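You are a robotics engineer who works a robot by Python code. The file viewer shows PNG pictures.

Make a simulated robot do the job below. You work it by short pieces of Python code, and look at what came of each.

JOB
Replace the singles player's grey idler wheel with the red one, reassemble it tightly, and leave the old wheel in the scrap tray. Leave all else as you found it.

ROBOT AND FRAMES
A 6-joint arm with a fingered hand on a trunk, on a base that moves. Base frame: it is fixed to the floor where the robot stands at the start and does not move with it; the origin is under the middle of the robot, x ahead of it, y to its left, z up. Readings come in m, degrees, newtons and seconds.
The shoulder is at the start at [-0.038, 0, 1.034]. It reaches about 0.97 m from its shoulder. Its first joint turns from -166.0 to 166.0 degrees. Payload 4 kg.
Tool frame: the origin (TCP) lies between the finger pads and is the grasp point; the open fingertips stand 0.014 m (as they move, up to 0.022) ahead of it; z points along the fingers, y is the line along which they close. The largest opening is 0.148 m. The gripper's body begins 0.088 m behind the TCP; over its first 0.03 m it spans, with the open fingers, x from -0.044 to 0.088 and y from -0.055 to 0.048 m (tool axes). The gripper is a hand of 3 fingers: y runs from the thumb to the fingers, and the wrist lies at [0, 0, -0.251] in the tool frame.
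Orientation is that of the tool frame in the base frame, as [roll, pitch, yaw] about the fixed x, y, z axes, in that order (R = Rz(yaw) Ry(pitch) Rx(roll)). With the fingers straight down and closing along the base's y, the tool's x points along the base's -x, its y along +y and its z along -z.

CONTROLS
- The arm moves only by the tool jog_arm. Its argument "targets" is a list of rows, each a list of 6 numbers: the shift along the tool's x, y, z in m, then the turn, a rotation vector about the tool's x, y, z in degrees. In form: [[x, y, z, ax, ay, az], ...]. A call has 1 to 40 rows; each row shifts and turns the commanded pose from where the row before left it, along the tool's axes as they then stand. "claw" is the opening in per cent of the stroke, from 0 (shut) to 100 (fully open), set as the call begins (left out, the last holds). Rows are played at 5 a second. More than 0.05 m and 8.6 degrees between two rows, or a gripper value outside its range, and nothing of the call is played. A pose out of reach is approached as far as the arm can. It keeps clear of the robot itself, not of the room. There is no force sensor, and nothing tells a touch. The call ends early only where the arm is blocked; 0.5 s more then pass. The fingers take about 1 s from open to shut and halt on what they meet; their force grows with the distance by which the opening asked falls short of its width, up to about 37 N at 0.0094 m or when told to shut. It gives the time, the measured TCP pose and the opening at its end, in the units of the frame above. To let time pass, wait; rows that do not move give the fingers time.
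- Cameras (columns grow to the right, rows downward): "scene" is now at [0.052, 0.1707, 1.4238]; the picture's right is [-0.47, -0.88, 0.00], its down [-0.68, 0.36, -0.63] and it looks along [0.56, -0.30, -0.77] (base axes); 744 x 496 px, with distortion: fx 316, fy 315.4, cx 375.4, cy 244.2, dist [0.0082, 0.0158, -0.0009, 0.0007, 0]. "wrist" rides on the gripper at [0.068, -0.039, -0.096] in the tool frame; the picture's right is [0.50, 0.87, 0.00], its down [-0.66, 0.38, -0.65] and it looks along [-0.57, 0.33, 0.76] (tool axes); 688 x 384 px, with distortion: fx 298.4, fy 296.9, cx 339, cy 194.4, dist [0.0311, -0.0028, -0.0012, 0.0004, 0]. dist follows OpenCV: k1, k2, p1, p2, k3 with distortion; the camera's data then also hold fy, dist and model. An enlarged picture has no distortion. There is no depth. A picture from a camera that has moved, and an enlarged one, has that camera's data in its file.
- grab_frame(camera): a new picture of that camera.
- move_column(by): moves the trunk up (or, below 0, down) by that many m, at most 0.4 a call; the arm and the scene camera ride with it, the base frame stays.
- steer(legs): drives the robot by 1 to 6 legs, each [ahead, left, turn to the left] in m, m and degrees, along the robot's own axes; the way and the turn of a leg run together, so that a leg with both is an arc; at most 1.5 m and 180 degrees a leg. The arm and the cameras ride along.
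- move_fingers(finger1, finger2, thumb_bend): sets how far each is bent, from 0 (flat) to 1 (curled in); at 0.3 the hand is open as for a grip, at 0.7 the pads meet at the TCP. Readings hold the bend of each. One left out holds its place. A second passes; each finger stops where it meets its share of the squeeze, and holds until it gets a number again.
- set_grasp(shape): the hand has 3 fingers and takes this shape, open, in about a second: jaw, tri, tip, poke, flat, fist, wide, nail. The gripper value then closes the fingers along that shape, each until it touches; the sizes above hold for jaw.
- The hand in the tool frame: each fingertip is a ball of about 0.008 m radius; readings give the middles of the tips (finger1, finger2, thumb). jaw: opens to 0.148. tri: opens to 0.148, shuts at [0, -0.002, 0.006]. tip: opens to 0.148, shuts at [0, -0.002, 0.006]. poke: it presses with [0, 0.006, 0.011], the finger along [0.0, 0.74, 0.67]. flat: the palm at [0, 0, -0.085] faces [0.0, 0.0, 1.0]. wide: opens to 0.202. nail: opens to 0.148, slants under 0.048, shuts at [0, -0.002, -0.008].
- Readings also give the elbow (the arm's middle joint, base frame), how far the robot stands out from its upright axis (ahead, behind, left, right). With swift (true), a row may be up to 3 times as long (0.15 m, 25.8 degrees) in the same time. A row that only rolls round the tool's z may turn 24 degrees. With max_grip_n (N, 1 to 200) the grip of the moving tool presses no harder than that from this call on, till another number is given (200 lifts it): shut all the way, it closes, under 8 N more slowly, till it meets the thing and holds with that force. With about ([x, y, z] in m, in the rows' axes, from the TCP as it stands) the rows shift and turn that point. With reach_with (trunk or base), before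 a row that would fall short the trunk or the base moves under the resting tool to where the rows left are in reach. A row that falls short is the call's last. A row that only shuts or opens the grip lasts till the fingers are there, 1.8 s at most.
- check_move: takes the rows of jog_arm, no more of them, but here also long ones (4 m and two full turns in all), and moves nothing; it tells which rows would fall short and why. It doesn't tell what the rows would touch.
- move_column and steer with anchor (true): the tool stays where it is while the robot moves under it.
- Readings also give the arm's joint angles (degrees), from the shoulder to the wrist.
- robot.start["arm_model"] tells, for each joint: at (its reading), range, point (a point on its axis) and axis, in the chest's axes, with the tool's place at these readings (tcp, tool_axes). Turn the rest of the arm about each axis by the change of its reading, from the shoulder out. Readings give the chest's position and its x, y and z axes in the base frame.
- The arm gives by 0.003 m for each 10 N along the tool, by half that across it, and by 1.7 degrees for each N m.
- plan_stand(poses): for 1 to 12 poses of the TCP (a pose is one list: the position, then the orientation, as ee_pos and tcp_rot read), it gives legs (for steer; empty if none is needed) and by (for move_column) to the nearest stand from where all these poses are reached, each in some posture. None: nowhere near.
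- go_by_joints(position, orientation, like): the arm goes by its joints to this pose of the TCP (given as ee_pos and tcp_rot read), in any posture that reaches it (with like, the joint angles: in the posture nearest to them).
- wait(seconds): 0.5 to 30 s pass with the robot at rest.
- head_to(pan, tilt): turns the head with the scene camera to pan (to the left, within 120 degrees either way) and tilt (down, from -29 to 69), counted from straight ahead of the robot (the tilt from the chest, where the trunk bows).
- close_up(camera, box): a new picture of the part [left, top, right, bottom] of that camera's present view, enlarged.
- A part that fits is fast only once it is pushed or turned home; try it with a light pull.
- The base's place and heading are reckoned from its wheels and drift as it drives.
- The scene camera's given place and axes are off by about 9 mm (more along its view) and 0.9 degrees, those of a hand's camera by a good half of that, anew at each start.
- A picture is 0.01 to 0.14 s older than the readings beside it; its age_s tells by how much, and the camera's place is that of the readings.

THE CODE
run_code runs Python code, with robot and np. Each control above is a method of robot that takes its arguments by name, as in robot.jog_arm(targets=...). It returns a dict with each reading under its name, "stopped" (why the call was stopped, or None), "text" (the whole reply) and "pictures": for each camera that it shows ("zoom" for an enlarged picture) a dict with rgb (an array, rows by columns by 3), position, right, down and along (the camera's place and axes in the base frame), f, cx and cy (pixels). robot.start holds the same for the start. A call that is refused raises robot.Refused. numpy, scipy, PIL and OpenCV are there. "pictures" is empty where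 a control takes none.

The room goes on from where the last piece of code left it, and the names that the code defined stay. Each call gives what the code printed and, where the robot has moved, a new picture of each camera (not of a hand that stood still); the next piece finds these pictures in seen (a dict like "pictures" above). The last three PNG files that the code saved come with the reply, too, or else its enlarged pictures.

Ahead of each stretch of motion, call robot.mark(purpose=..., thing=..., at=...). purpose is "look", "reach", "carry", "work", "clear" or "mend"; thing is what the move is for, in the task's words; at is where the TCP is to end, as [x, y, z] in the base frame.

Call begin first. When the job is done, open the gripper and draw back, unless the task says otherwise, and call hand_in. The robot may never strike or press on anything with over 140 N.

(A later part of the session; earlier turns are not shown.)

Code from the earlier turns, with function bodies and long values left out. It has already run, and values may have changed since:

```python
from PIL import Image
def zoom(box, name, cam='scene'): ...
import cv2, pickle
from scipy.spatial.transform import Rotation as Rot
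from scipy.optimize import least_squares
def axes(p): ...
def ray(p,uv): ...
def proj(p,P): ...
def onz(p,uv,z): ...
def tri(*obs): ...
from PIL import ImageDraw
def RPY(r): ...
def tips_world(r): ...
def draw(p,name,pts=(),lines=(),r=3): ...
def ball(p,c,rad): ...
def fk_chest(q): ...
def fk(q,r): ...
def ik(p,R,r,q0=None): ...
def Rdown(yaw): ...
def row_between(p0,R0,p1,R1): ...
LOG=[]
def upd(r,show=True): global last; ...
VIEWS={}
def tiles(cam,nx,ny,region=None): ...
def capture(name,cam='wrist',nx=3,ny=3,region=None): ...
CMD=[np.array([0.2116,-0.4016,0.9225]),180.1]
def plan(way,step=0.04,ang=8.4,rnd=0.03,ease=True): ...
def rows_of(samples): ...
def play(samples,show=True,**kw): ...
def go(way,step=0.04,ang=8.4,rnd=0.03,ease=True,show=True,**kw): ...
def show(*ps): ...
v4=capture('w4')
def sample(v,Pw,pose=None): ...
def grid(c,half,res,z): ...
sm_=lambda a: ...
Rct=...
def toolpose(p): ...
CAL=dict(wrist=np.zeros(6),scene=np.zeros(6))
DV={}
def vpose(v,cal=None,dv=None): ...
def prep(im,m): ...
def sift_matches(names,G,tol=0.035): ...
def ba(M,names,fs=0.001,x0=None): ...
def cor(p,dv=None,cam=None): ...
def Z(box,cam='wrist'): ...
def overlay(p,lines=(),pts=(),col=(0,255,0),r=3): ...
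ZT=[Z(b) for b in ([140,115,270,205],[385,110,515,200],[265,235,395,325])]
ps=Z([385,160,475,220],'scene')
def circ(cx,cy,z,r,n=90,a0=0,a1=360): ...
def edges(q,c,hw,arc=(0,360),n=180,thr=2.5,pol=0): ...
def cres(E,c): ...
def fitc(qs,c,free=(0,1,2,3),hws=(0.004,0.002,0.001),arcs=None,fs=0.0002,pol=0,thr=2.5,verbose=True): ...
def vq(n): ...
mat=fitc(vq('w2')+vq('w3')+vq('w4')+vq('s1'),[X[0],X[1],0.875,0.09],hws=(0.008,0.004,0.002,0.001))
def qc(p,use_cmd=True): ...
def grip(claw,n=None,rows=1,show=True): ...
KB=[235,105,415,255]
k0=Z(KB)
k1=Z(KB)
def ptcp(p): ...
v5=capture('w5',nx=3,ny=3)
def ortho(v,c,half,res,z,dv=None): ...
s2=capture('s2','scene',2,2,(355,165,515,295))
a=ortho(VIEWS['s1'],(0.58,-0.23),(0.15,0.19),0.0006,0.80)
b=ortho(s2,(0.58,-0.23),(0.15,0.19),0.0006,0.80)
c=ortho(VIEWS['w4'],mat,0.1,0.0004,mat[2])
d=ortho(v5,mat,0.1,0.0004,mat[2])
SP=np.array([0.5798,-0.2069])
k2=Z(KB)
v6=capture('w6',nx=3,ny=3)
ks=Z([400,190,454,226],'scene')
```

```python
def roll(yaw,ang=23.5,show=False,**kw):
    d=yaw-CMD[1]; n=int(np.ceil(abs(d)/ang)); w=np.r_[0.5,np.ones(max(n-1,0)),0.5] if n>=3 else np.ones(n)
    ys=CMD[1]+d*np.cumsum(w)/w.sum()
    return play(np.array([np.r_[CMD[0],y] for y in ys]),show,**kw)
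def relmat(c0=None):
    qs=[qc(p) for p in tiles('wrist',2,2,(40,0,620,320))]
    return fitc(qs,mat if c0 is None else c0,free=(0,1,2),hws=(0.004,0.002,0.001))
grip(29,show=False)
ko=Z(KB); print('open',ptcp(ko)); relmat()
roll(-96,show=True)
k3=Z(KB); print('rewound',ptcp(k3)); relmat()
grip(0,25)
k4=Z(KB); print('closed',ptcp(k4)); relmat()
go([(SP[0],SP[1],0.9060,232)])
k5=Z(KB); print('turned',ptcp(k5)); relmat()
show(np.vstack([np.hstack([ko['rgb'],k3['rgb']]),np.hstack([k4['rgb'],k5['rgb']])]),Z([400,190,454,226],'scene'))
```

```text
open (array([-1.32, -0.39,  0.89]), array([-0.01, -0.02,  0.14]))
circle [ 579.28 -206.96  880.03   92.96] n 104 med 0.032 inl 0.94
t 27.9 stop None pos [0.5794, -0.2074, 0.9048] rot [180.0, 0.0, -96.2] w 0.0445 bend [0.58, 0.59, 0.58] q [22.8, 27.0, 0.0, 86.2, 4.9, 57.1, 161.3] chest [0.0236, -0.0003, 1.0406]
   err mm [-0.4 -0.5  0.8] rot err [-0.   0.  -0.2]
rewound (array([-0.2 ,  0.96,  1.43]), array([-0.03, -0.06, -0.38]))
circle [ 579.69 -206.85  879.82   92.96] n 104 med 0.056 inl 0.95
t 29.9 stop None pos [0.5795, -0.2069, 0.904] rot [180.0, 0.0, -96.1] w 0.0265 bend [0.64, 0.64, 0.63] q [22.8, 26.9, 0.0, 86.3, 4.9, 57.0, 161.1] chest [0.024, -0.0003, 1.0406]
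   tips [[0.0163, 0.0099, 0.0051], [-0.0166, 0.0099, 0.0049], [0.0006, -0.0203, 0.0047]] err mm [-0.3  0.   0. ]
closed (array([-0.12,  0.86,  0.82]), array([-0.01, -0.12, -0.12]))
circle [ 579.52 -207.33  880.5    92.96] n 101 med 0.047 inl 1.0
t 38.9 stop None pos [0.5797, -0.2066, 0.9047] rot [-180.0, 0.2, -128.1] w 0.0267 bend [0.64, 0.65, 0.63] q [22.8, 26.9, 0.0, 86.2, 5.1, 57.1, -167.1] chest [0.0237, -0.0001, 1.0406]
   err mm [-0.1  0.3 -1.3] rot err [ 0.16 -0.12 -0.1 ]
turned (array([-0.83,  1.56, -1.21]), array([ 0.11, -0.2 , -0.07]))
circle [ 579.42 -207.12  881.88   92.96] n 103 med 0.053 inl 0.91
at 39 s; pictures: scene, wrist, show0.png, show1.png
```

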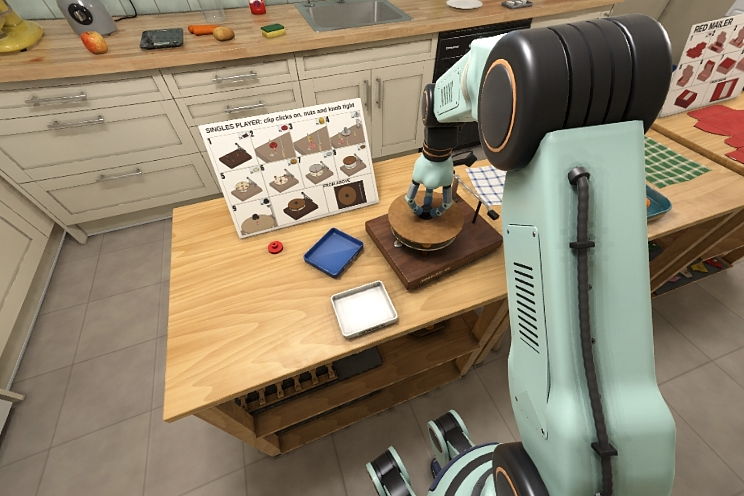

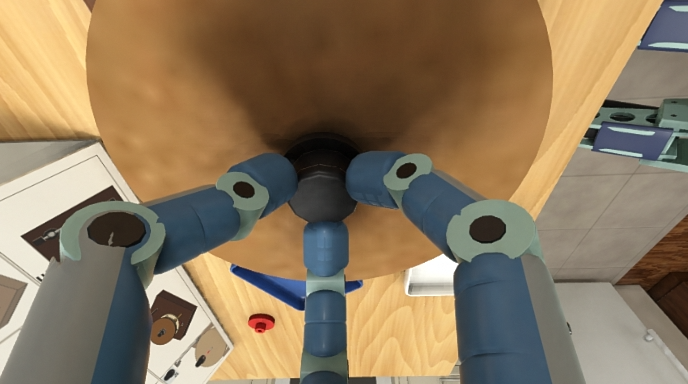

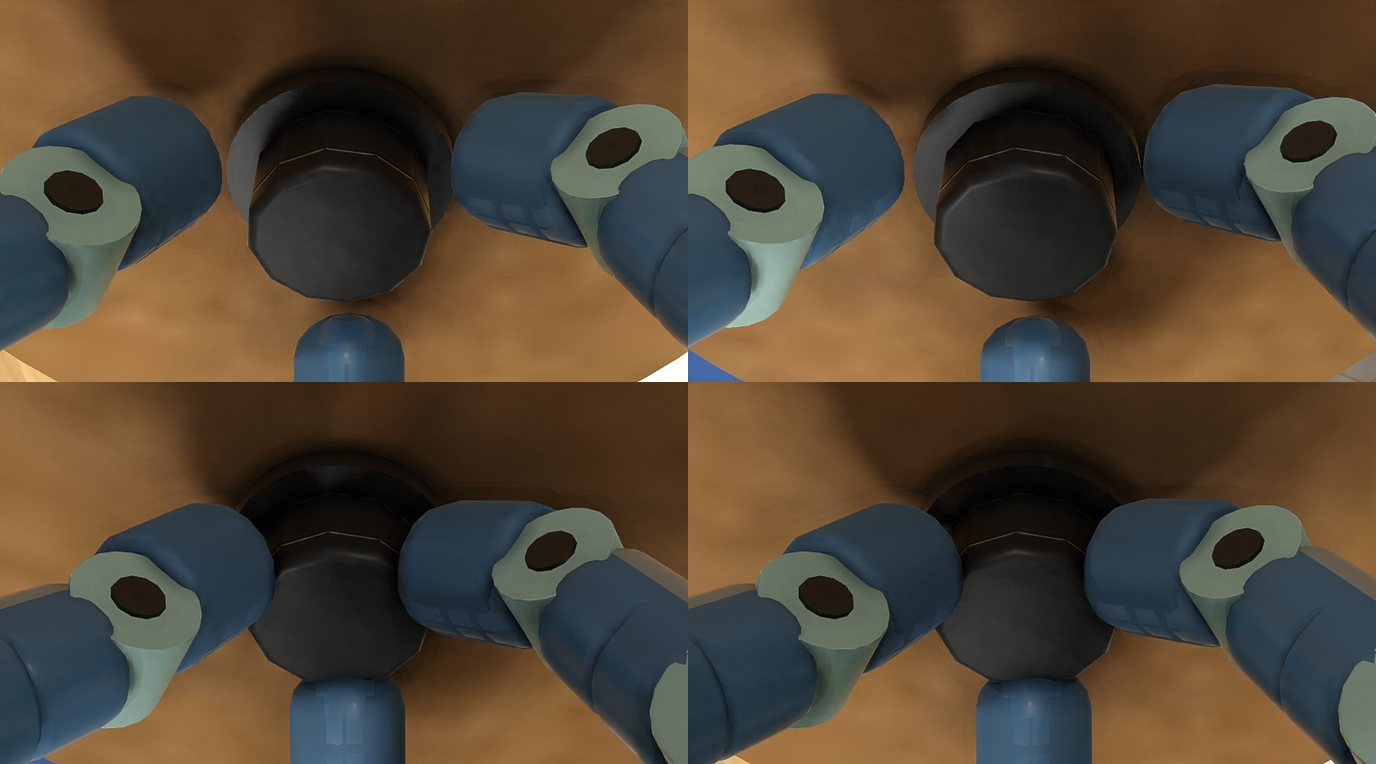

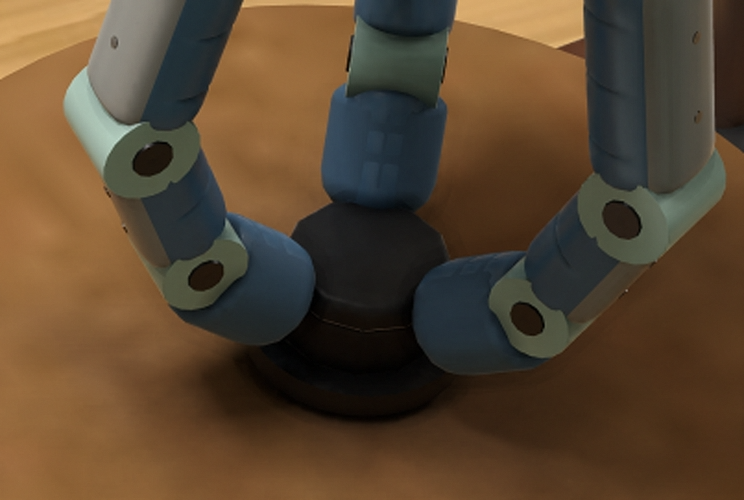

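```python
ks2=Z([400,190,454,226],'scene')
grip(27,show=False)
roll(-96)
k3=Z(KB); print('rewound',ptcp(k3)); relmat()
grip(0,20,show=False)
k4=Z(KB); print('closed',ptcp(k4)); relmat()
go([(SP[0],SP[1],0.9078,232)])
k5=Z(KB); print('turned',ptcp(k5)); relmat()
ks3=Z([400,190,454,226],'scene')
show(np.vstack([k4['rgb'],k5['rgb']]),np.hstack([ks['rgb'][150:450,230:500],ks2['rgb'][150:450,230:500],ks3['rgb'][150:450,230:500]]))
```

```text
rewound (array([-0.62, -0.45, -1.69]), array([ 0.24,  0.02, -0.07]))
circle [ 580.09 -206.68  882.48   92.96] n 104 med 0.055 inl 0.95
closed (array([-0.33, -0.65, -2.41]), array([ 0.16, -0.01,  0.22]))
circle [ 579.87 -206.62  882.98   92.96] n 102 med 0.045 inl 0.93
t 54.3 stop None pos [0.5781, -0.2084, 0.9033] rot [179.9, 0.0, -127.7] w 0.0277 bend [0.65, 0.64, 0.63] q [22.8, 27.0, 0.0, 86.1, 4.8, 57.2, -167.1] chest [0.0238, -0.0005, 1.0406]
   err mm [-1.7 -1.5 -4.5] rot err [0.06 0.08 0.3 ]
turned (array([-0.54, -1.88, -2.98]), array([-0.07, -0.1 ,  0.25]))
circle [ 579.76 -206.2   884.01   92.96] n 101 med 0.076 inl 0.91
at 54 s; pictures: scene, wrist, show0.png, show1.png
```

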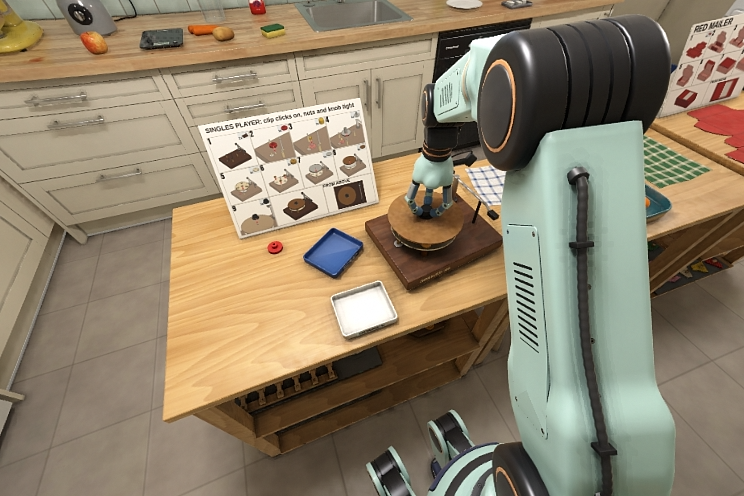

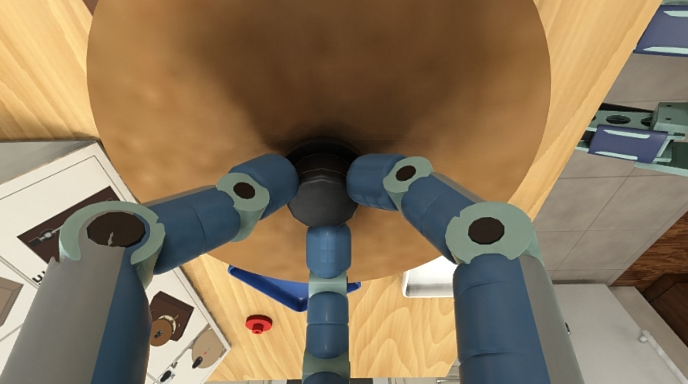

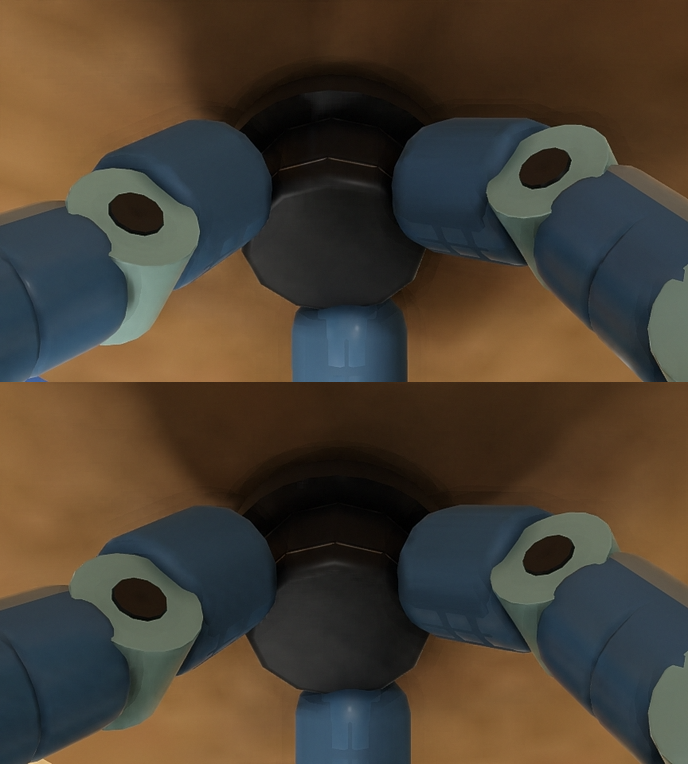

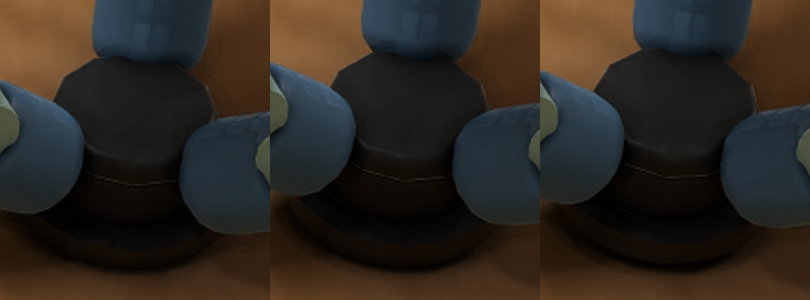

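```python
def turn(z,yaw,ang=17,xy=None,show=False,**kw):
    xy=CMD[0][:2] if xy is None else xy
    return go([(xy[0],xy[1],z,yaw)],ang=ang,swift=True,show=show,**kw)
def toolh():
    c=relmat(); return (CMD[0][2]-c[2])*1000
KS=[ks,ks2,ks3]
grip(27,show=False); roll(-96)
grip(0,20,show=False); h0=toolh()
turn(0.9090,232,show=True); h1=toolh(); print('height over mat',h0,h1)
KS.append(Z([400,190,454,226],'scene'))
show(np.hstack([k['rgb'][150:450,230:500] for k in KS]))
```

```text
circle [ 579.76 -207.92  884.32   92.96] n 103 med 0.043 inl 0.95
t 65.1 stop None pos [0.5781, -0.2071, 0.9064] rot [-180.0, 0.3, -127.9] w 0.0242 bend [0.64, 0.65, 0.63] q [22.9, 26.8, 0.0, 86.2, 5.1, 57.3, -167.2] chest [0.0237, -0.0001, 1.0406]
   err mm [-1.7 -0.2 -2.6] rot err [ 0.24 -0.18  0.1 ]
circle [ 579.75 -206.88  882.94   92.96] n 106 med 0.059 inl 0.9
height over mat 23.48023603670868 26.064984981656103
at 65 s; pictures: scene, wrist, show0.png
```

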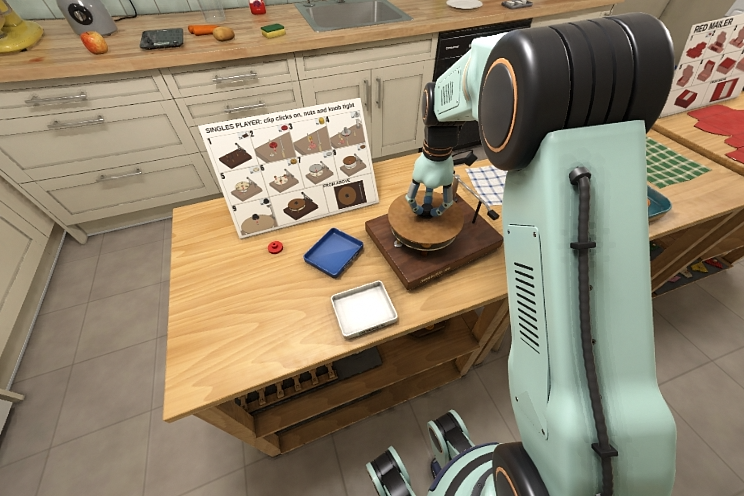

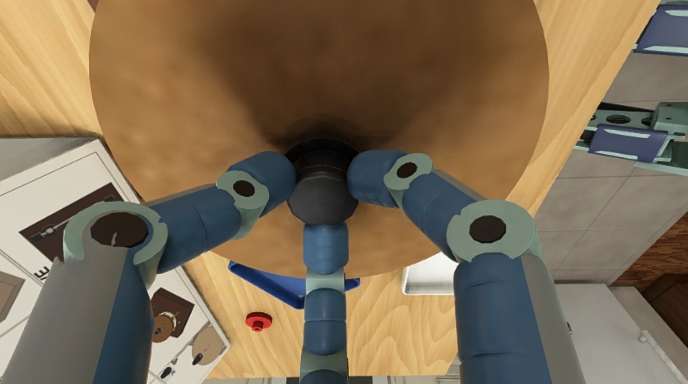

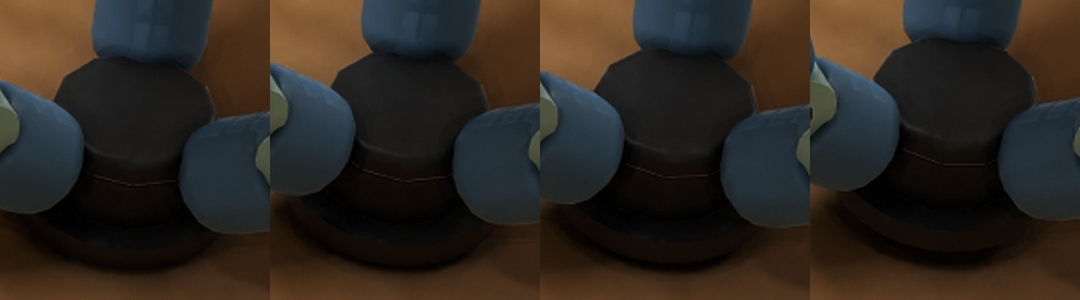

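```python
def side(v,c,half,z0,z1,res,dv=None):
    """picture on the upright plane through c that faces the camera"""
    R,t=vpose(v,dv=dv); d=np.array([c[0]-t[0],c[1]-t[1],0]);d/=np.linalg.norm(d); a=np.array([d[1],-d[0],0])
    s=np.arange(-half,half,res); zs=np.arange(z1,z0,-res)
    P=np.array([c[0],c[1],0])+s[None,:,None]*a+zs[:,None,None]*np.array([0,0,1.])
    return sample(v,P,(R,t))[0]
def bright(im,g=0.6): return (255*(im/255.)**g).astype(np.uint8)
a=side(VIEWS['w1'],SP,0.13,0.76,0.91,0.00025,DV['w1'])
b=ortho(VIEWS['s1'],(0.58,0.1),(0.27,0.42),0.001,0.7625,DV['s1'])
im=Image.fromarray(b);d=ImageDraw.Draw(im)
for xx in np.arange(0.4,0.86,0.1):
    for yy in np.arange(-0.3,0.52,0.1):
        u=(0.52-yy)/0.001;w=(0.85-xx)/0.001;d.line([(u-3,w),(u+3,w)],fill=(0,0,255));d.line([(u,w-3),(u,w+3)],fill=(0,0,255));d.text((u+3,w+2),'%.1f,%.1f'%(xx,yy),fill=(0,0,0))
show(bright(a),np.array(im),bright(Z([375,205,475,265],'scene')['rgb']))
```

```text
at 65 s; pictures: show0.png, show1.png, show2.png
```

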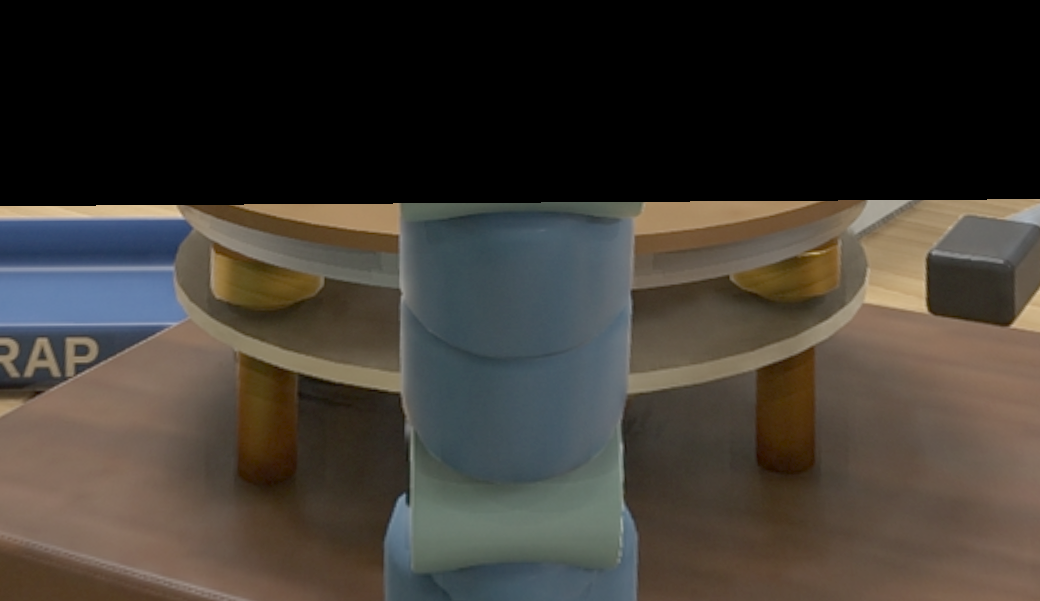

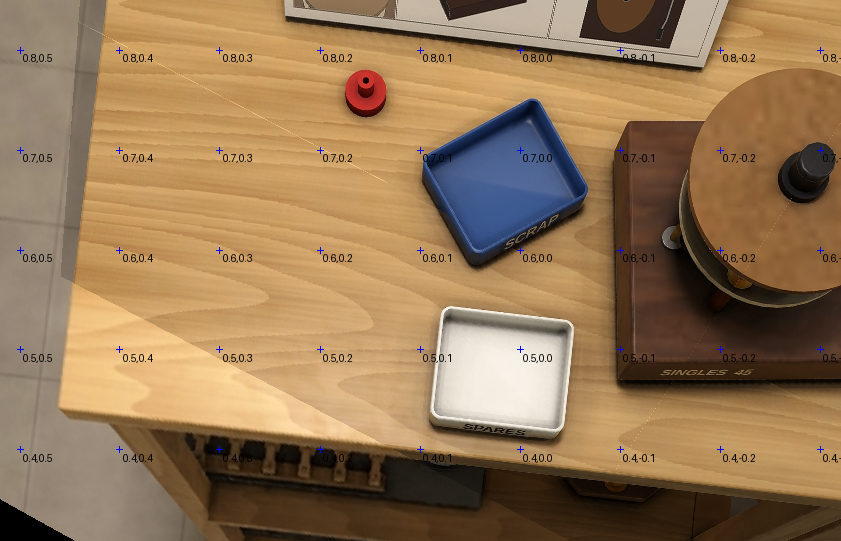

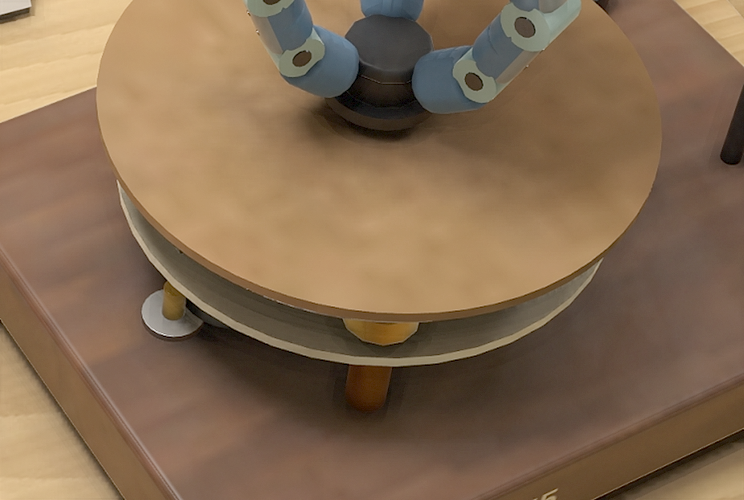

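```python
robot.mark(purpose='carry',thing='knob',at=[0.50,0.385,0.785])
go([(SP[0],SP[1],0.915,232),(SP[0],SP[1],0.955,232)],step=0.012,rnd=0)
v7=capture('w7'); print(ptcp(v7['full'])); relmat()
zs=Z([400,180,454,226],'scene')
show(Z([265,60,405,160]),zs)
```

```text
t 66.6 stop None pos [0.5796, -0.2062, 0.9523] rot [179.9, 0.2, -128.1] w 0.0239 bend [0.64, 0.65, 0.63] q [23.2, 23.8, 0.0, 83.2, 4.8, 63.3, -166.7] chest [0.0236, -0.0003, 1.0406]
   err mm [-0.2  0.7 -2.7] rot err [ 0.22 -0.04 -0.1 ]
(array([-1.29,  0.03, -1.7 ]), array([-0.02, -0.13, -0.19]))
circle [ 580.11 -206.75  883.58   92.96] n 102 med 0.039 inl 0.92
at 67 s; pictures: scene, wrist, show0.png, show1.png
```

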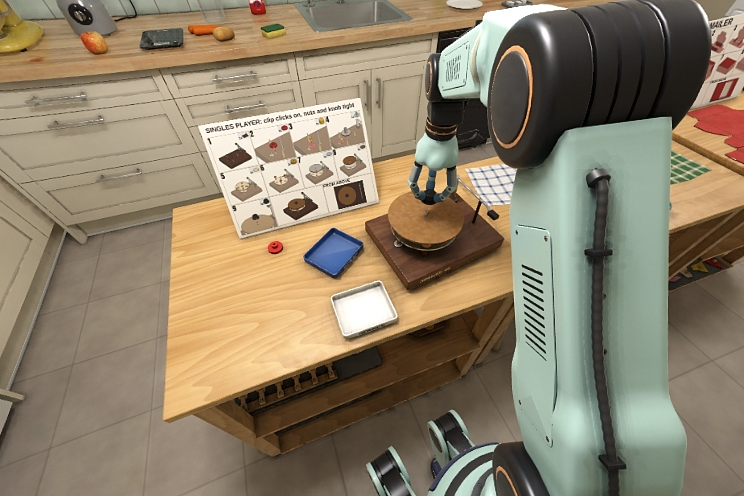

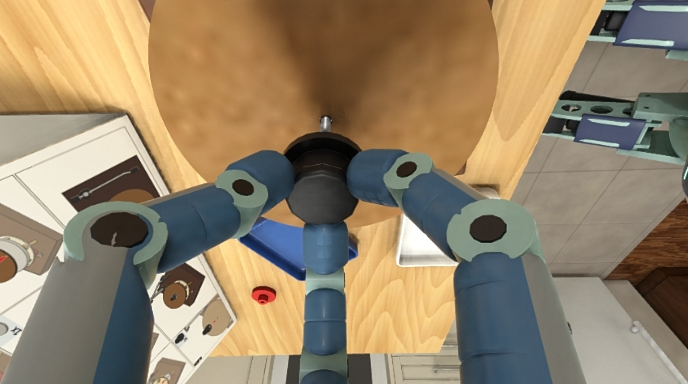

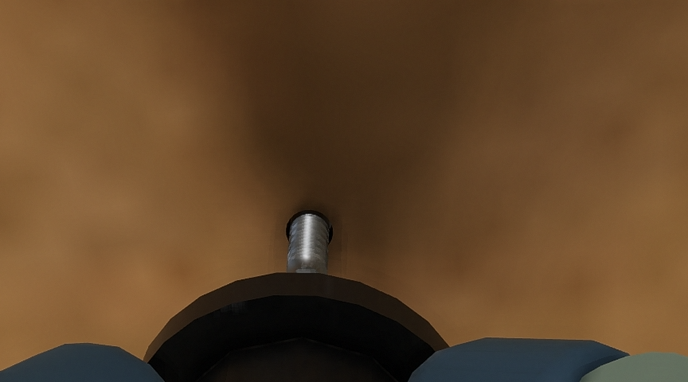

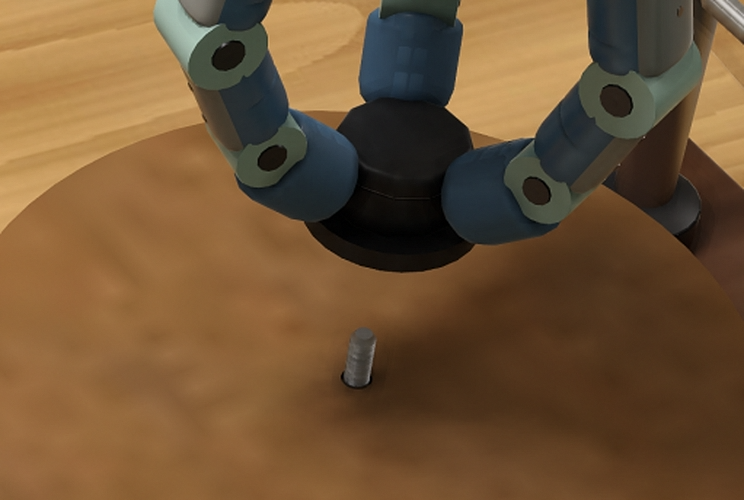

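```python
names=['w1','w2','w3','w4','w5','w6','w7','s1']
M=sift_matches(names,grid((0.62,-0.1),(0.35,0.65),0.0008,0.7625),tol=0.006)
M+=sift_matches(['w1','w2','w3','w5','s1'],grid((0.55,-0.6),(0.25,0.25),0.0008,0.744),tol=0.006)
M+=sift_matches(names,grid((0.58,-0.207),0.095,0.0005,0.8813),tol=0.004)
M+=sift_matches(names,grid((0.58,-0.24),(0.13,0.17),0.0005,0.802),tol=0.006)
x0=np.r_[CAL['wrist'],CAL['scene'],np.concatenate([DV.get(n,np.zeros(6)) for n in names])]
for fs in (0.002,0.0007):
    x0,e,P,sd=ba(M,names,fs,x0); print(fs,len(e),np.median(np.abs(e)),(np.abs(e)<0.001).mean());print(x0[:12]*1000);print(sd[:12]*1000)
print(x0[12:].reshape(-1,6)*1000)
ok=(np.abs(e)<0.0007)&(np.abs(P[:,2]-0.7625)<0.008)&(P[:,1]>-0.4)
s=least_squares(lambda a:a[0]+a[1]*(P[ok,0]-0.58)+a[2]*P[ok,1]-P[ok,2],[0.76,0,0],loss='cauchy',f_scale=0.0004);print('table',s.x,ok.sum(),np.median(np.abs(s.fun)))
print('tool-z shift of camera',(Rct@x0[:3])*1000,(Rct@CAL['wrist'][:3])*1000)
```

```text
w1 w2 63; w1 w3 61; w1 w4 91; w1 w5 3; w1 w6 44; w1 w7 57; w1 s1 125; w2 w3 58; w2 w4 6; w2 w5 1; w2 w6 0; w2 w7 0; w2 s1 85; w3 w4 19; w3 w5 1; w3 w6 14; w3 w7 33; w3 s1 53; w4 w5 3; w4 w6 551; w4 w7 643; w4 s1 262; w5 w6 0; w5 w7 0; w5 s1 5; w6 w7 990; w6 s1 186; w7 s1 224; 
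w1 w2 226; w1 w3 24; w1 w5 48; w1 s1 122; w2 w3 119; w2 w5 40; w2 s1 177; w3 w5 12; w3 s1 24; w5 s1 17; 
w1 w2 0; w1 w3 0; w1 w4 0; w1 w5 0; w1 w6 0; w1 w7 0; w1 s1 0; w2 w3 4; w2 w4 1; w2 w5 2; w2 w6 2; w2 w7 0; w2 s1 16; w3 w4 0; w3 w5 0; w3 w6 1; w3 w7 1; w3 s1 13; w4 w5 0; w4 w6 2; w4 w7 0; w4 s1 5; w5 w6 0; w5 w7 0; w5 s1 0; w6 w7 2; w6 s1 3; w7 s1 10; 
w1 w2 3; w1 w3 0; w1 w4 1; w1 w5 0; w1 w6 0; w1 w7 0; w1 s1 6; w2 w3 4; w2 w4 0; w2 w5 1; w2 w6 0; w2 w7 0; w2 s1 29; w3 w4 0; w3 w5 1; w3 w6 0; w3 w7 0; w3 s1 0; w4 w5 0; w4 w6 0; w4 w7 1; w4 s1 1; w5 w6 0; w5 w7 0; w5 s1 0; w6 w7 0; w6 s1 0; w7 s1 0; 
0.002 4496 0.00018372762872553839 0.8907918149466192
[  6.7275  -5.7312   3.5297  -2.5935  -2.1713   7.9232   9.7945 -12.0188  -9.1285   9.9829  -2.4632   1.4561]
[0.4198 2.2277 2.542  0.7778 1.378  1.3595 1.3155 2.3883 2.8935 1.7787 1.9099 1.7606]
0.0007 4496 0.00014612007781212753 0.896797153024911
[ 6.4455 -5.6347  3.027  -2.9582 -1.5658  7.5443  8.0106 -9.603  -9.9949 13.2741 -0.5572  1.865 ]
[0.3414 2.2048 2.5266 0.5088 1.1829 1.2338 1.029  2.235  2.7665 1.2501 1.529  1.6107]
[[-0.1123 -0.0134 -0.1806 -0.4987 -0.0025  0.0582]
 [ 0.4879 -0.1118  0.091  -0.5698  0.6075  3.0543]
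 [ 0.1201  0.4033  0.0065 -0.7652 -0.7045  0.078 ]
 [ 0.0087 -0.3147  0.5914  0.3597  0.2644  3.145 ]
 [-0.4143  0.1778 -0.5081  0.4045 -0.786  -2.0671]
 [-0.3132  0.477   0.583   0.0723 -0.0375 -5.395 ]
 [ 0.2423 -0.5662 -0.6787  0.6756  0.4987  0.9968]
 [-0.0192 -0.0527  0.0959 -0.04   -0.1031 -0.0095]]
table [ 0.7678 -0.0006 -0.0002] 3157 0.0002973709487874565
tool-z shift of camera [5.2031 4.447  5.9674] [5.2305 5.2284 9.4602]
at 67 s; pictures: none, as the robot has not moved
```

```python
CAL['wrist']=x0[:6].copy();CAL['scene']=x0[6:12].copy()
for i,n in enumerate(names): DV[n]=x0[12+6*i:18+6*i].copy()
mat=fitc(vq('w2')+vq('w3')+vq('w4')+vq('w5')+vq('w6')+vq('w7')+vq('s1'),[0.5795,-0.2073,0.885,0.093],hws=(0.004,0.002,0.001))
for n in ['w2','w3','w4','w5','w6','w7','s1']: fitc(vq(n),mat,free=(0,1,2),hws=(0.002,0.001))
def virt(v,P,f,size,dv=None):
    """virtual pinhole picture from a stored view, aimed at P, upright"""
    R,t=vpose(v,dv=dv); al=np.array(P,float)-t; al/=np.linalg.norm(al); rt=np.cross(al,[0,0,1.]);rt/=np.linalg.norm(rt);dn=np.cross(al,rt)
    u,w=np.meshgrid(np.arange(size[0])-size[0]/2,np.arange(size[1])-size[1]/2)
    Pw=t+al+u[...,None]/f*rt+w[...,None]/f*dn
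    return dict(rgb=sample(v,Pw,(R,t))[0],position=t,right=rt,down=dn,along=al,f=f,cx=size[0]/2,cy=size[1]/2)
q1=virt(VIEWS['w1'],[mat[0],mat[1],0.85],2200,(1000,500),DV['w1']); q1['rgb']=bright(q1['rgb'])
q2=virt(VIEWS['w2'],[mat[0],mat[1],0.85],1100,(1000,700),DV['w2']); q2['rgb']=bright(q2['rgb'])
C=[circ(mat[0],mat[1],z,r,n=200) for z,r in [(mat[2],mat[3]),(mat[2]-.004,mat[3]),(mat[2]-.014,.088),(0.851,0.092),(0.847,0.092)]]
Rt,pt=toolpose(v4['full']); T=pt+np.array(v4['r']['fingertips'])@Rt.T
ims=[overlay(cor(p),[ball(cor(p),t,0.008) for t in T],T) for p in ZT]
show(overlay(q1,C),overlay(q2,C),cv2.resize(np.hstack(ims),None,fx=.6,fy=.6))
```

```text
circle [ 579.52 -206.94  884.17   93.32] n 842 med 0.079 inl 0.9
circle [ 579.66 -207.08  884.13   93.32] n 159 med 0.032 inl 0.99
circle [ 579.59 -206.85  884.46   93.32] n 93 med 0.032 inl 1.0
circle [ 579.47 -206.99  884.18   93.32] n 94 med 0.03 inl 0.96
circle [ 579.91 -206.65  883.84   93.32] n 106 med 0.029 inl 0.93
circle [ 579.6  -206.88  884.18   93.32] n 109 med 0.026 inl 0.92
circle [ 579.44 -206.94  884.25   93.32] n 97 med 0.033 inl 0.94
circle [ 579.67 -206.98  883.9    93.32] n 179 med 0.066 inl 0.99
at 67 s; pictures: show0.png, show1.png, show2.png
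```

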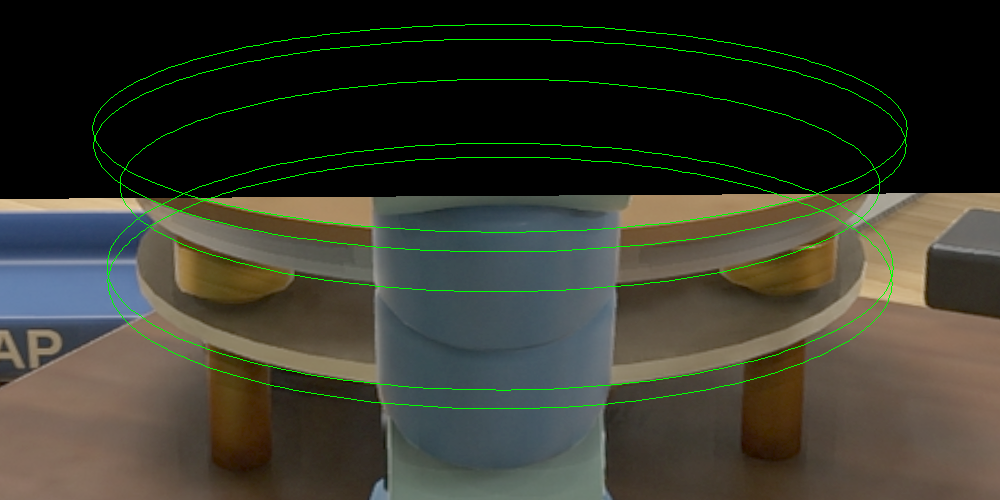

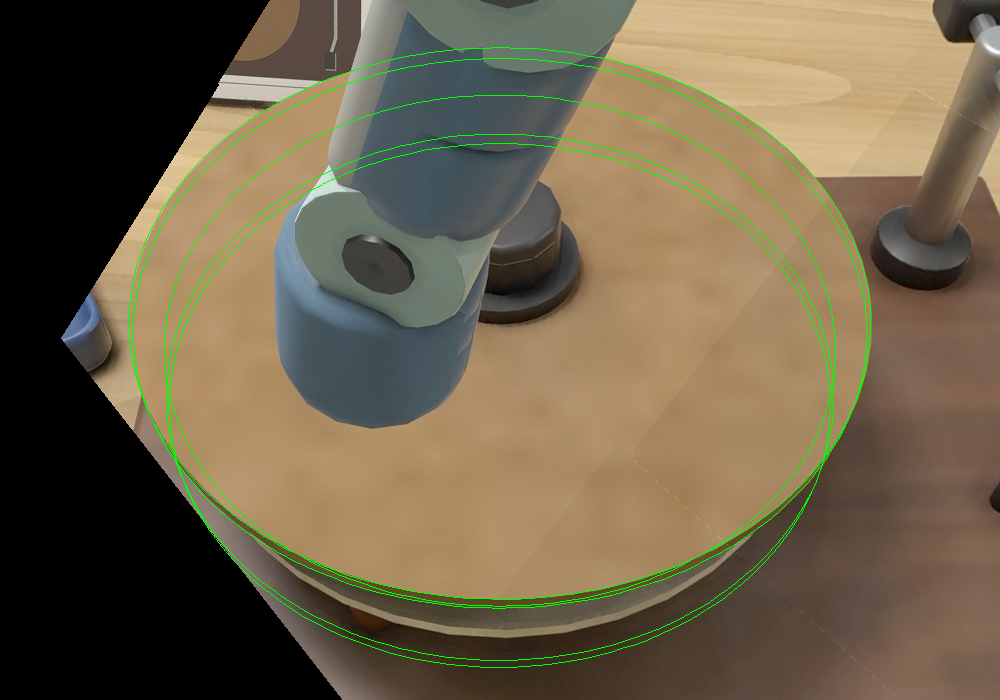

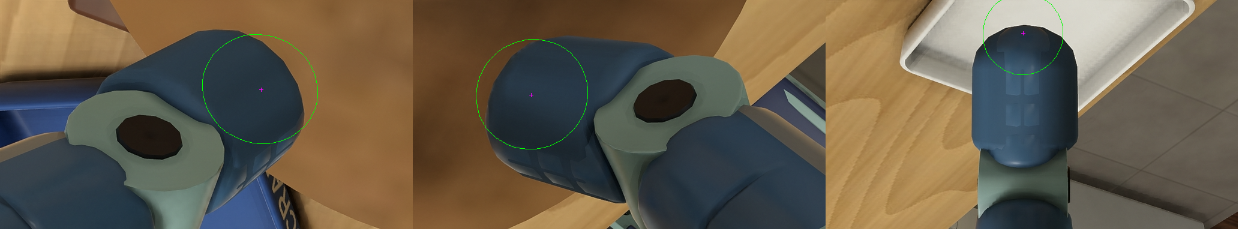

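```python
Rt,pt=toolpose(v4['full']); pt=pt+DV['w4'][:3]; Rt=Rot.from_rotvec(DV['w4'][3:]).as_matrix()@Rt
ang_=dict(th=-90,f1=30,f2=150)
obs=[(cor(ZT[0],DV['w4']),'th',[(360,49),(398,51),(440,72),(472,100),(497,146),(507,188),(503,215),(487,243)]),
     (cor(ZT[1],DV['w4']),'f1',[(237,60),(200,66),(167,88),(137,132),(123,190),(125,232),(145,265),(185,293)]),
     (cor(ZT[2],DV['w4']),'f2',[(331,41),(362,46),(392,61),(412,86),(300,47),(270,64),(251,88),(244,115),(420,115)]),
     (cor(ps,DV['s1']),'f1',[(441,318),(443,335),(452,348),(468,359),(482,363),(452,300)]),
     (cor(ps,DV['s1']),'f2',[(196,415),(208,431),(235,441),(262,434),(275,418)])]
def tipres(a,ob):
    out=[]
    for q,fn,uvs in ob:
        t=np.radians(ang_[fn]); B=Rt@np.array([[np.cos(t),-np.sin(t),0],[np.sin(t),np.cos(t),0],[0,0,1]])
        c=pt+B@np.array([a[0],0,a[1]])+Rt@np.array([a[4],a[5],0]); S=np.array([a[2],a[3],a[2]])
        for uv in uvs:
            o,d=ray(q,uv); o=B.T@(o-c)/S; d=B.T@d/S; d/=np.linalg.norm(d); out.append((np.linalg.norm(np.cross(o,d))-1)*0.009)
    return np.array(out)
for ob in (obs[:3],obs):
    s=least_squares(lambda a:np.r_[tipres(a,ob),a[4:]*0.3],[0.041,0.0,0.009,0.01,0,0]); print(s.x*1000,'lowest',(s.x[1]+s.x[2])*1000,'inner',(s.x[0]-s.x[2])*1000,np.round(s.fun*1000,1))
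```

```text
[43.5506 -1.4543 10.4233 10.6416  0.1702  0.359 ] lowest 8.96902587070245 inner 33.127280178848025 [-0.2 -0.1 -0.3 -0.3 -0.3  0.1  0.1 -0.1  0.1  0.4  0.3  0.   0.   0.3  0.1 -0.3 -0.1  0.   0.3  0.3 -0.2 -0.1 -0.1 -0.4  0.1  0.1  0.1]
[44.1185 -1.5974 10.729  10.9564  0.2067  0.5991] lowest 9.131592245726184 inner 33.38951702494156 [-0.5 -0.3 -0.5 -0.4 -0.3  0.1  0.2 -0.  -0.1  0.3  0.4  0.3  0.4  0.7  0.4 -0.2  0.1  0.1  0.2  0.1  0.1  0.1  0.  -0.4 -0.2 -0.3 -0.4 -0.6 -0.3
  0.3 -0.9  0.2 -0.  -0.1  0.5  0.6  0.1  0.2]
at 67 s; pictures: none, as the robot has not moved
```

```python
CAL['wrist'][:3]+=Rct.T@np.array([0,0,0.005]); CAL['scene'][:3]+=axes(VIEWS['s1']['full']).T@np.array([0,0,-0.005])
mat[2]-=0.005; ZT_=0.7628; SP=mat[:2].copy()
q1=virt(VIEWS['w1'],[mat[0],mat[1],0.845],2200,(1000,500),DV['w1']); q1['rgb']=bright(q1['rgb'])
q2=virt(VIEWS['w2'],[mat[0],mat[1],0.845],1100,(1000,700),DV['w2']); q2['rgb']=bright(q2['rgb'])
def cpts(obs,c,free):
    E=np.array([np.r_[ray(q,uv)] for q,uvs in obs for uv in uvs]); c=np.array(c,float); free=list(free)
    def f(x): cc=c.copy();cc[free]=x;return cres(E,cc)
    s=least_squares(f,c[free],x_scale=1e-3); c[free]=s.x; print(np.round(c*1000,2),np.round(s.fun*1000,2)); return c
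pl=cpts([(q1,[(136,265),(866,265),(300,362),(700,362),(250,343)]),(q2,[(500,629)])],[*SP,0.846,0.085],(2,3))
pt_=cpts([(q1,[(370,284),(620,284),(260,262),(750,259),(180,237),(830,232)])],[*SP,0.865,0.085],(2,3))
C=[circ(*SP,z,r,n=200) for z,r in [(mat[2]-.004,mat[3]),(pt_[2],pt_[3]),(pl[2],pl[3]),(pl[2]-.004,pl[3])]]
def intool(p):
    """wrist picture with the camera placed in a level frame whose origin is the TCP (axes as the base's)"""
    q=cor(p,cam='wrist'); R,t=toolpose(p); q['position']=q['position']-t; return q
def sync(c_world,c_rel,verbose=True):
    new=np.array(c_world[:3])-np.array(c_rel[:3])
    if verbose: print('tool is at cmd +',np.round((new-CMD[0])*1000,2))
    return new
def relc(c,region=(40,0,620,320),nx=2,ny=2,free=(0,1,2),hws=(0.004,0.002,0.001),**kw):
    c=np.array(c,float).copy(); c[:3]-=CMD[0]
    return fitc([intool(p) for p in tiles('wrist',nx,ny,region)],c,free=free,hws=hws,**kw)
CMD[0]=sync(mat,relc(mat+[0,0,0.002,0]))
pk=intool(Z([265,115,385,235])); pk['rgb']=bright(pk['rgb'],0.5)
show(overlay(q1,C),overlay(pk,[circ(0,0,z,r) for z,r in [(-0.0216,0.0195),(-0.0176,0.0195),(-0.0016,0.013)]]))
```

```text
[ 579.52 -206.94  845.93   85.29] [ 0.09  0.55  0.58  0.58 -0.74 -0.86]
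[ 579.52 -206.94  864.9    85.34] [ 0.39  0.19 -0.35 -0.45  0.09  0.14]
circle [  0.9    0.27 -73.43  93.32] n 103 med 0.035 inl 0.9
tool is at cmd + [-1.18 -0.31 -2.39]
at 67 s; pictures: show0.png, show1.png
```

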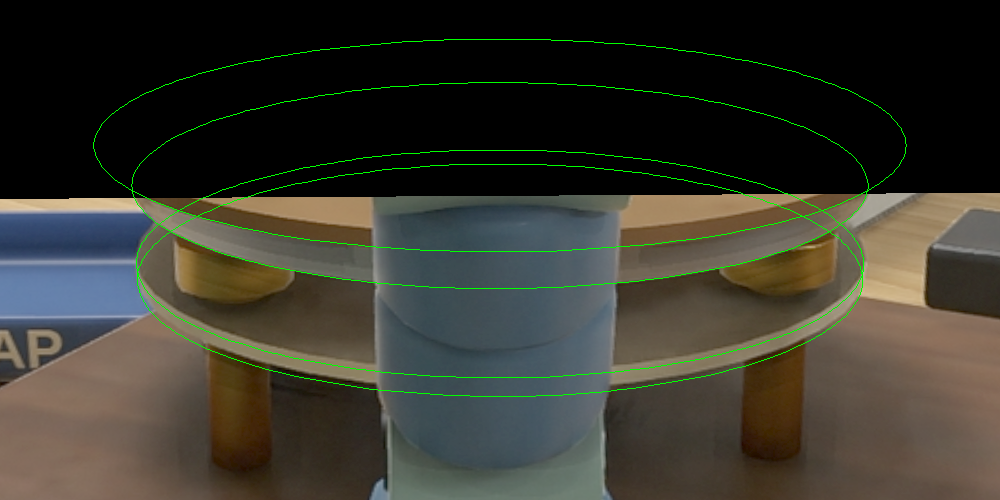

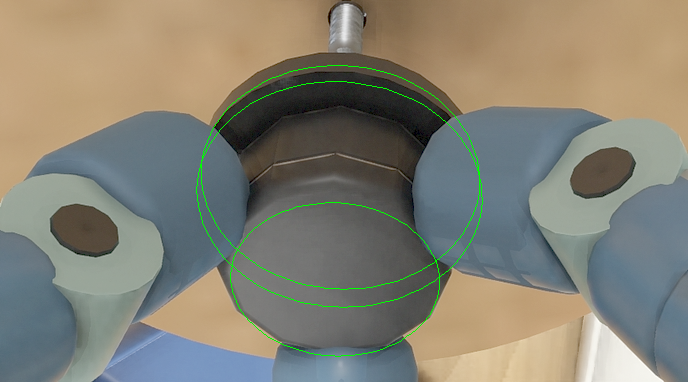

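```python
KNOB=np.array([0.505,0.385])
robot.mark(purpose='carry',thing='knob',at=[0.505,0.385,0.785])
go([(0.56,0.0,0.945,215),(KNOB[0],KNOB[1],0.87,180),(KNOB[0],KNOB[1],0.797,180)],rnd=0.07,step=0.045)
v8=capture('w8'); print(ptcp(v8['full']))
def tableshift(v,ref='s1',c=None,half=0.16,z=None,refs=None):
    """pose of a view against stored views, by features on the table plane"""
    c=CMD[0] if c is None else c; z=ZT_ if z is None else z
    name=[k for k in VIEWS if VIEWS[k] is v][0]; refs=refs or [ref]; Mx=[]
    for rf in refs: Mx+=sift_matches([rf,name],grid(c,half,0.0006,z),tol=0.008)
    R,t=vpose(v); A=[]
    for m in Mx:
        Rr,tr=vpose(VIEWS[m[0]],dv=DV.get(m[0])); d=Rr@m[1]; A.append(tr+d*(z-tr[2])/d[2])
    A=np.array(A); cb=np.array([m[3] for m in Mx])
    def f(x):
        R,t=vpose(v,dv=x); c=(A-t)@R; c/=np.linalg.norm(c,axis=1)[:,None]; return np.r_[(c-cb).ravel()/0.002,x[3:]/0.002]
    s=least_squares(f,np.zeros(6),loss='cauchy',x_scale=1e-3); DV[name]=s.x
    tool=toolpose(v['full'])[1]+s.x[:3]
    print('n',len(A),'dv',np.round(s.x*1000,2),'med',np.median(np.abs(s.fun)),'tool-cmd',np.round((tool-CMD[0])*1000,2)); return tool
tl=tableshift(v8,refs=['s1','w7'],c=(0.6,0.27),half=0.2)
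```

```text
t 70.5 stop None pos [0.5037, 0.3852, 0.7987] rot [180.0, -0.1, -179.8] w 0.0239 bend [0.64, 0.65, 0.63] q [-41.0, 41.3, 0.0, 82.2, -9.2, 48.7, -43.5] chest [0.0236, -0.0004, 1.0406]
   err mm [-1.3  0.2  1.7] rot err [-0.   0.1  0.2]
(array([ 0.57, -1.18,  1.6 ]), array([-0.09, -0.13,  0.23]))
s1 w8 235; 
w7 w8 124; 
n 359 dv [-2.83 -3.23  0.08  0.57  3.22  0.8 ] med 0.23219849282082872 tool-cmd [-2.26 -4.4   1.68]
at 70 s; pictures: scene, wrist, 218_zoom.png, 219_zoom.png, 220_zoom.png
```

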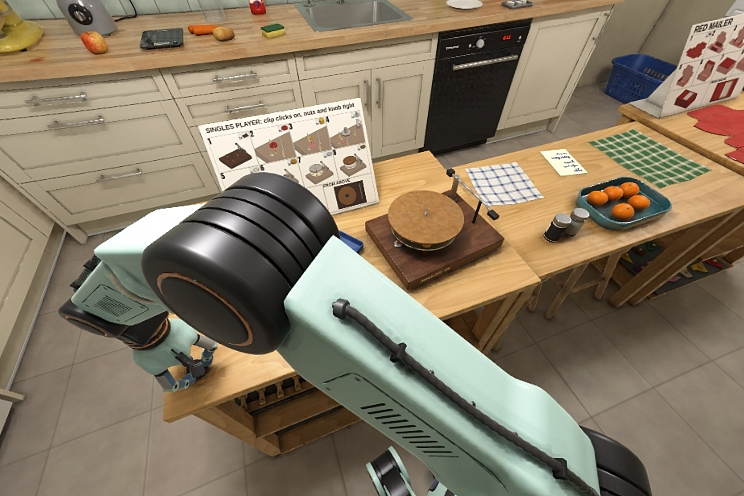

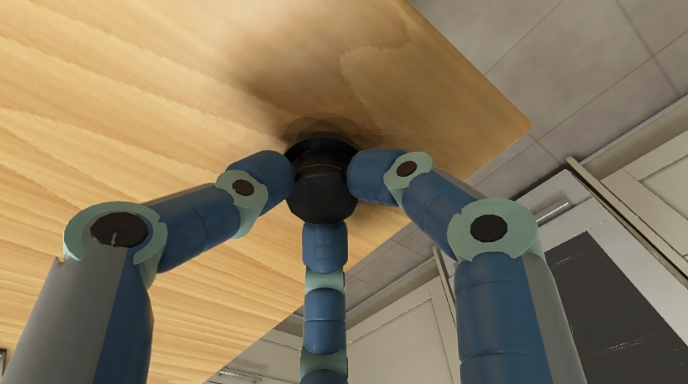

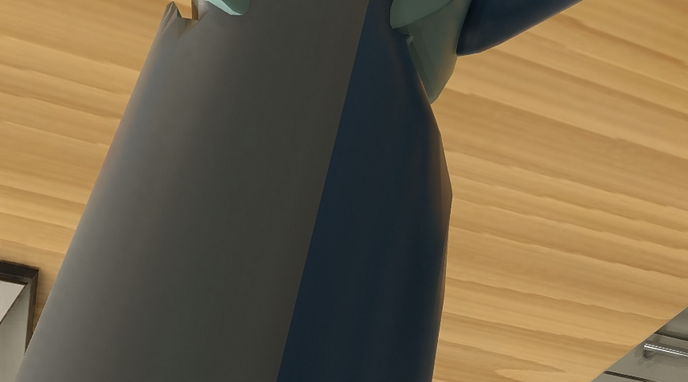

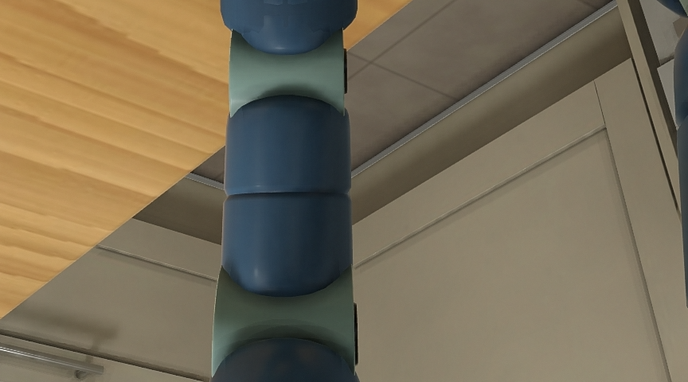

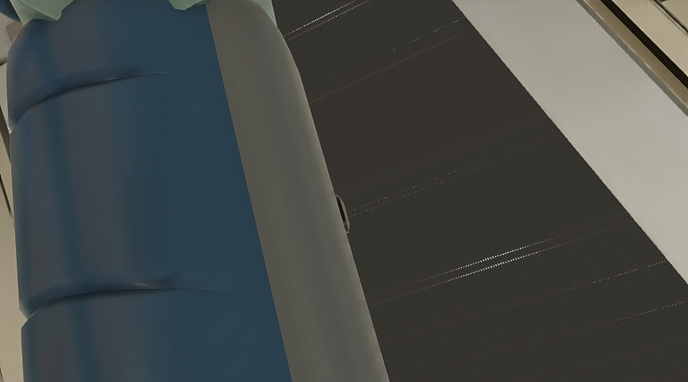

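```python
CMD[0][2]+=0.001
go([(KNOB[0],KNOB[1],0.7842,180)],step=0.005)
kb=Z([265,115,385,235])
robot.mark(purpose='clear',thing='knob',at=[0.505,0.385,0.85])
grip(32)
ka=Z([265,115,385,235]); KNOBPIC=(ka,CMD[0].copy(),CMD[1])
robot.mark(purpose='reach',thing='mat',at=[0.5795,-0.207,0.875])
go([(KNOB[0],KNOB[1],0.83,180)],step=0.02,ease=False,show=False)
go([(0.52,0.30,0.90,172),(0.56,0.0,0.95,140),(SP[0],SP[1],0.935,120)],rnd=0.08,step=0.048,claw=100)
r=upd(robot.set_grasp(shape='wide')); print(r['fingertips'])
show(np.vstack([bright(kb['rgb']),bright(ka['rgb'])]))
```

```text
t 71.9 stop None pos [0.5031, 0.3844, 0.7829] rot [180.0, 0.0, -179.8] w 0.0239 bend [0.64, 0.65, 0.63] q [-40.9, 42.6, 0.0, 82.2, -9.4, 47.4, -43.3] chest [0.0235, -0.0004, 1.0406]
   err mm [-1.9 -0.6 -1.3] rot err [0.  0.  0.2]
t 73.0 stop None pos [0.5029, 0.3846, 0.7815] rot [180.0, -0.1, -179.7] w 0.0465 bend [0.57, 0.57, 0.57] q [-40.9, 42.7, 0.0, 82.3, -9.4, 47.3, -43.3] chest [0.0236, -0.0003, 1.0406]
   tips [[0.0284, 0.0161, 0.0055], [-0.0282, 0.016, 0.0059], [-0.0004, -0.0323, 0.0057]] err mm [-2.1 -0.4 -2.7]
t 77.6 stop None pos [0.5791, -0.2078, 0.9342] rot [179.9, -0.1, 120.0] w 0.1476 bend [0.3, 0.29, 0.3] q [23.1, 25.0, 0.0, 84.4, 4.9, 61.0, -55.0] chest [0.0235, -0.0003, 1.0406]
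   err mm [-0.4 -0.9 -0.8] rot err [ 0.14 -0.04 -0.  ]
t 78.5 stop None pos [0.5792, -0.2077, 0.9342] rot [179.9, 0.0, 120.0] w 0.2014 bend [0.05, 0.05, 0.0] q [23.1, 24.9, 0.0, 84.4, 4.9, 60.9, -54.9] chest [0.0236, -0.0003, 1.0406]
[[0.0947, 0.0559, -0.0124], [-0.0952, 0.055, -0.0102], [0.0006, -0.1084, -0.0121]]
at 79 s; pictures: scene, wrist, show0.png
```

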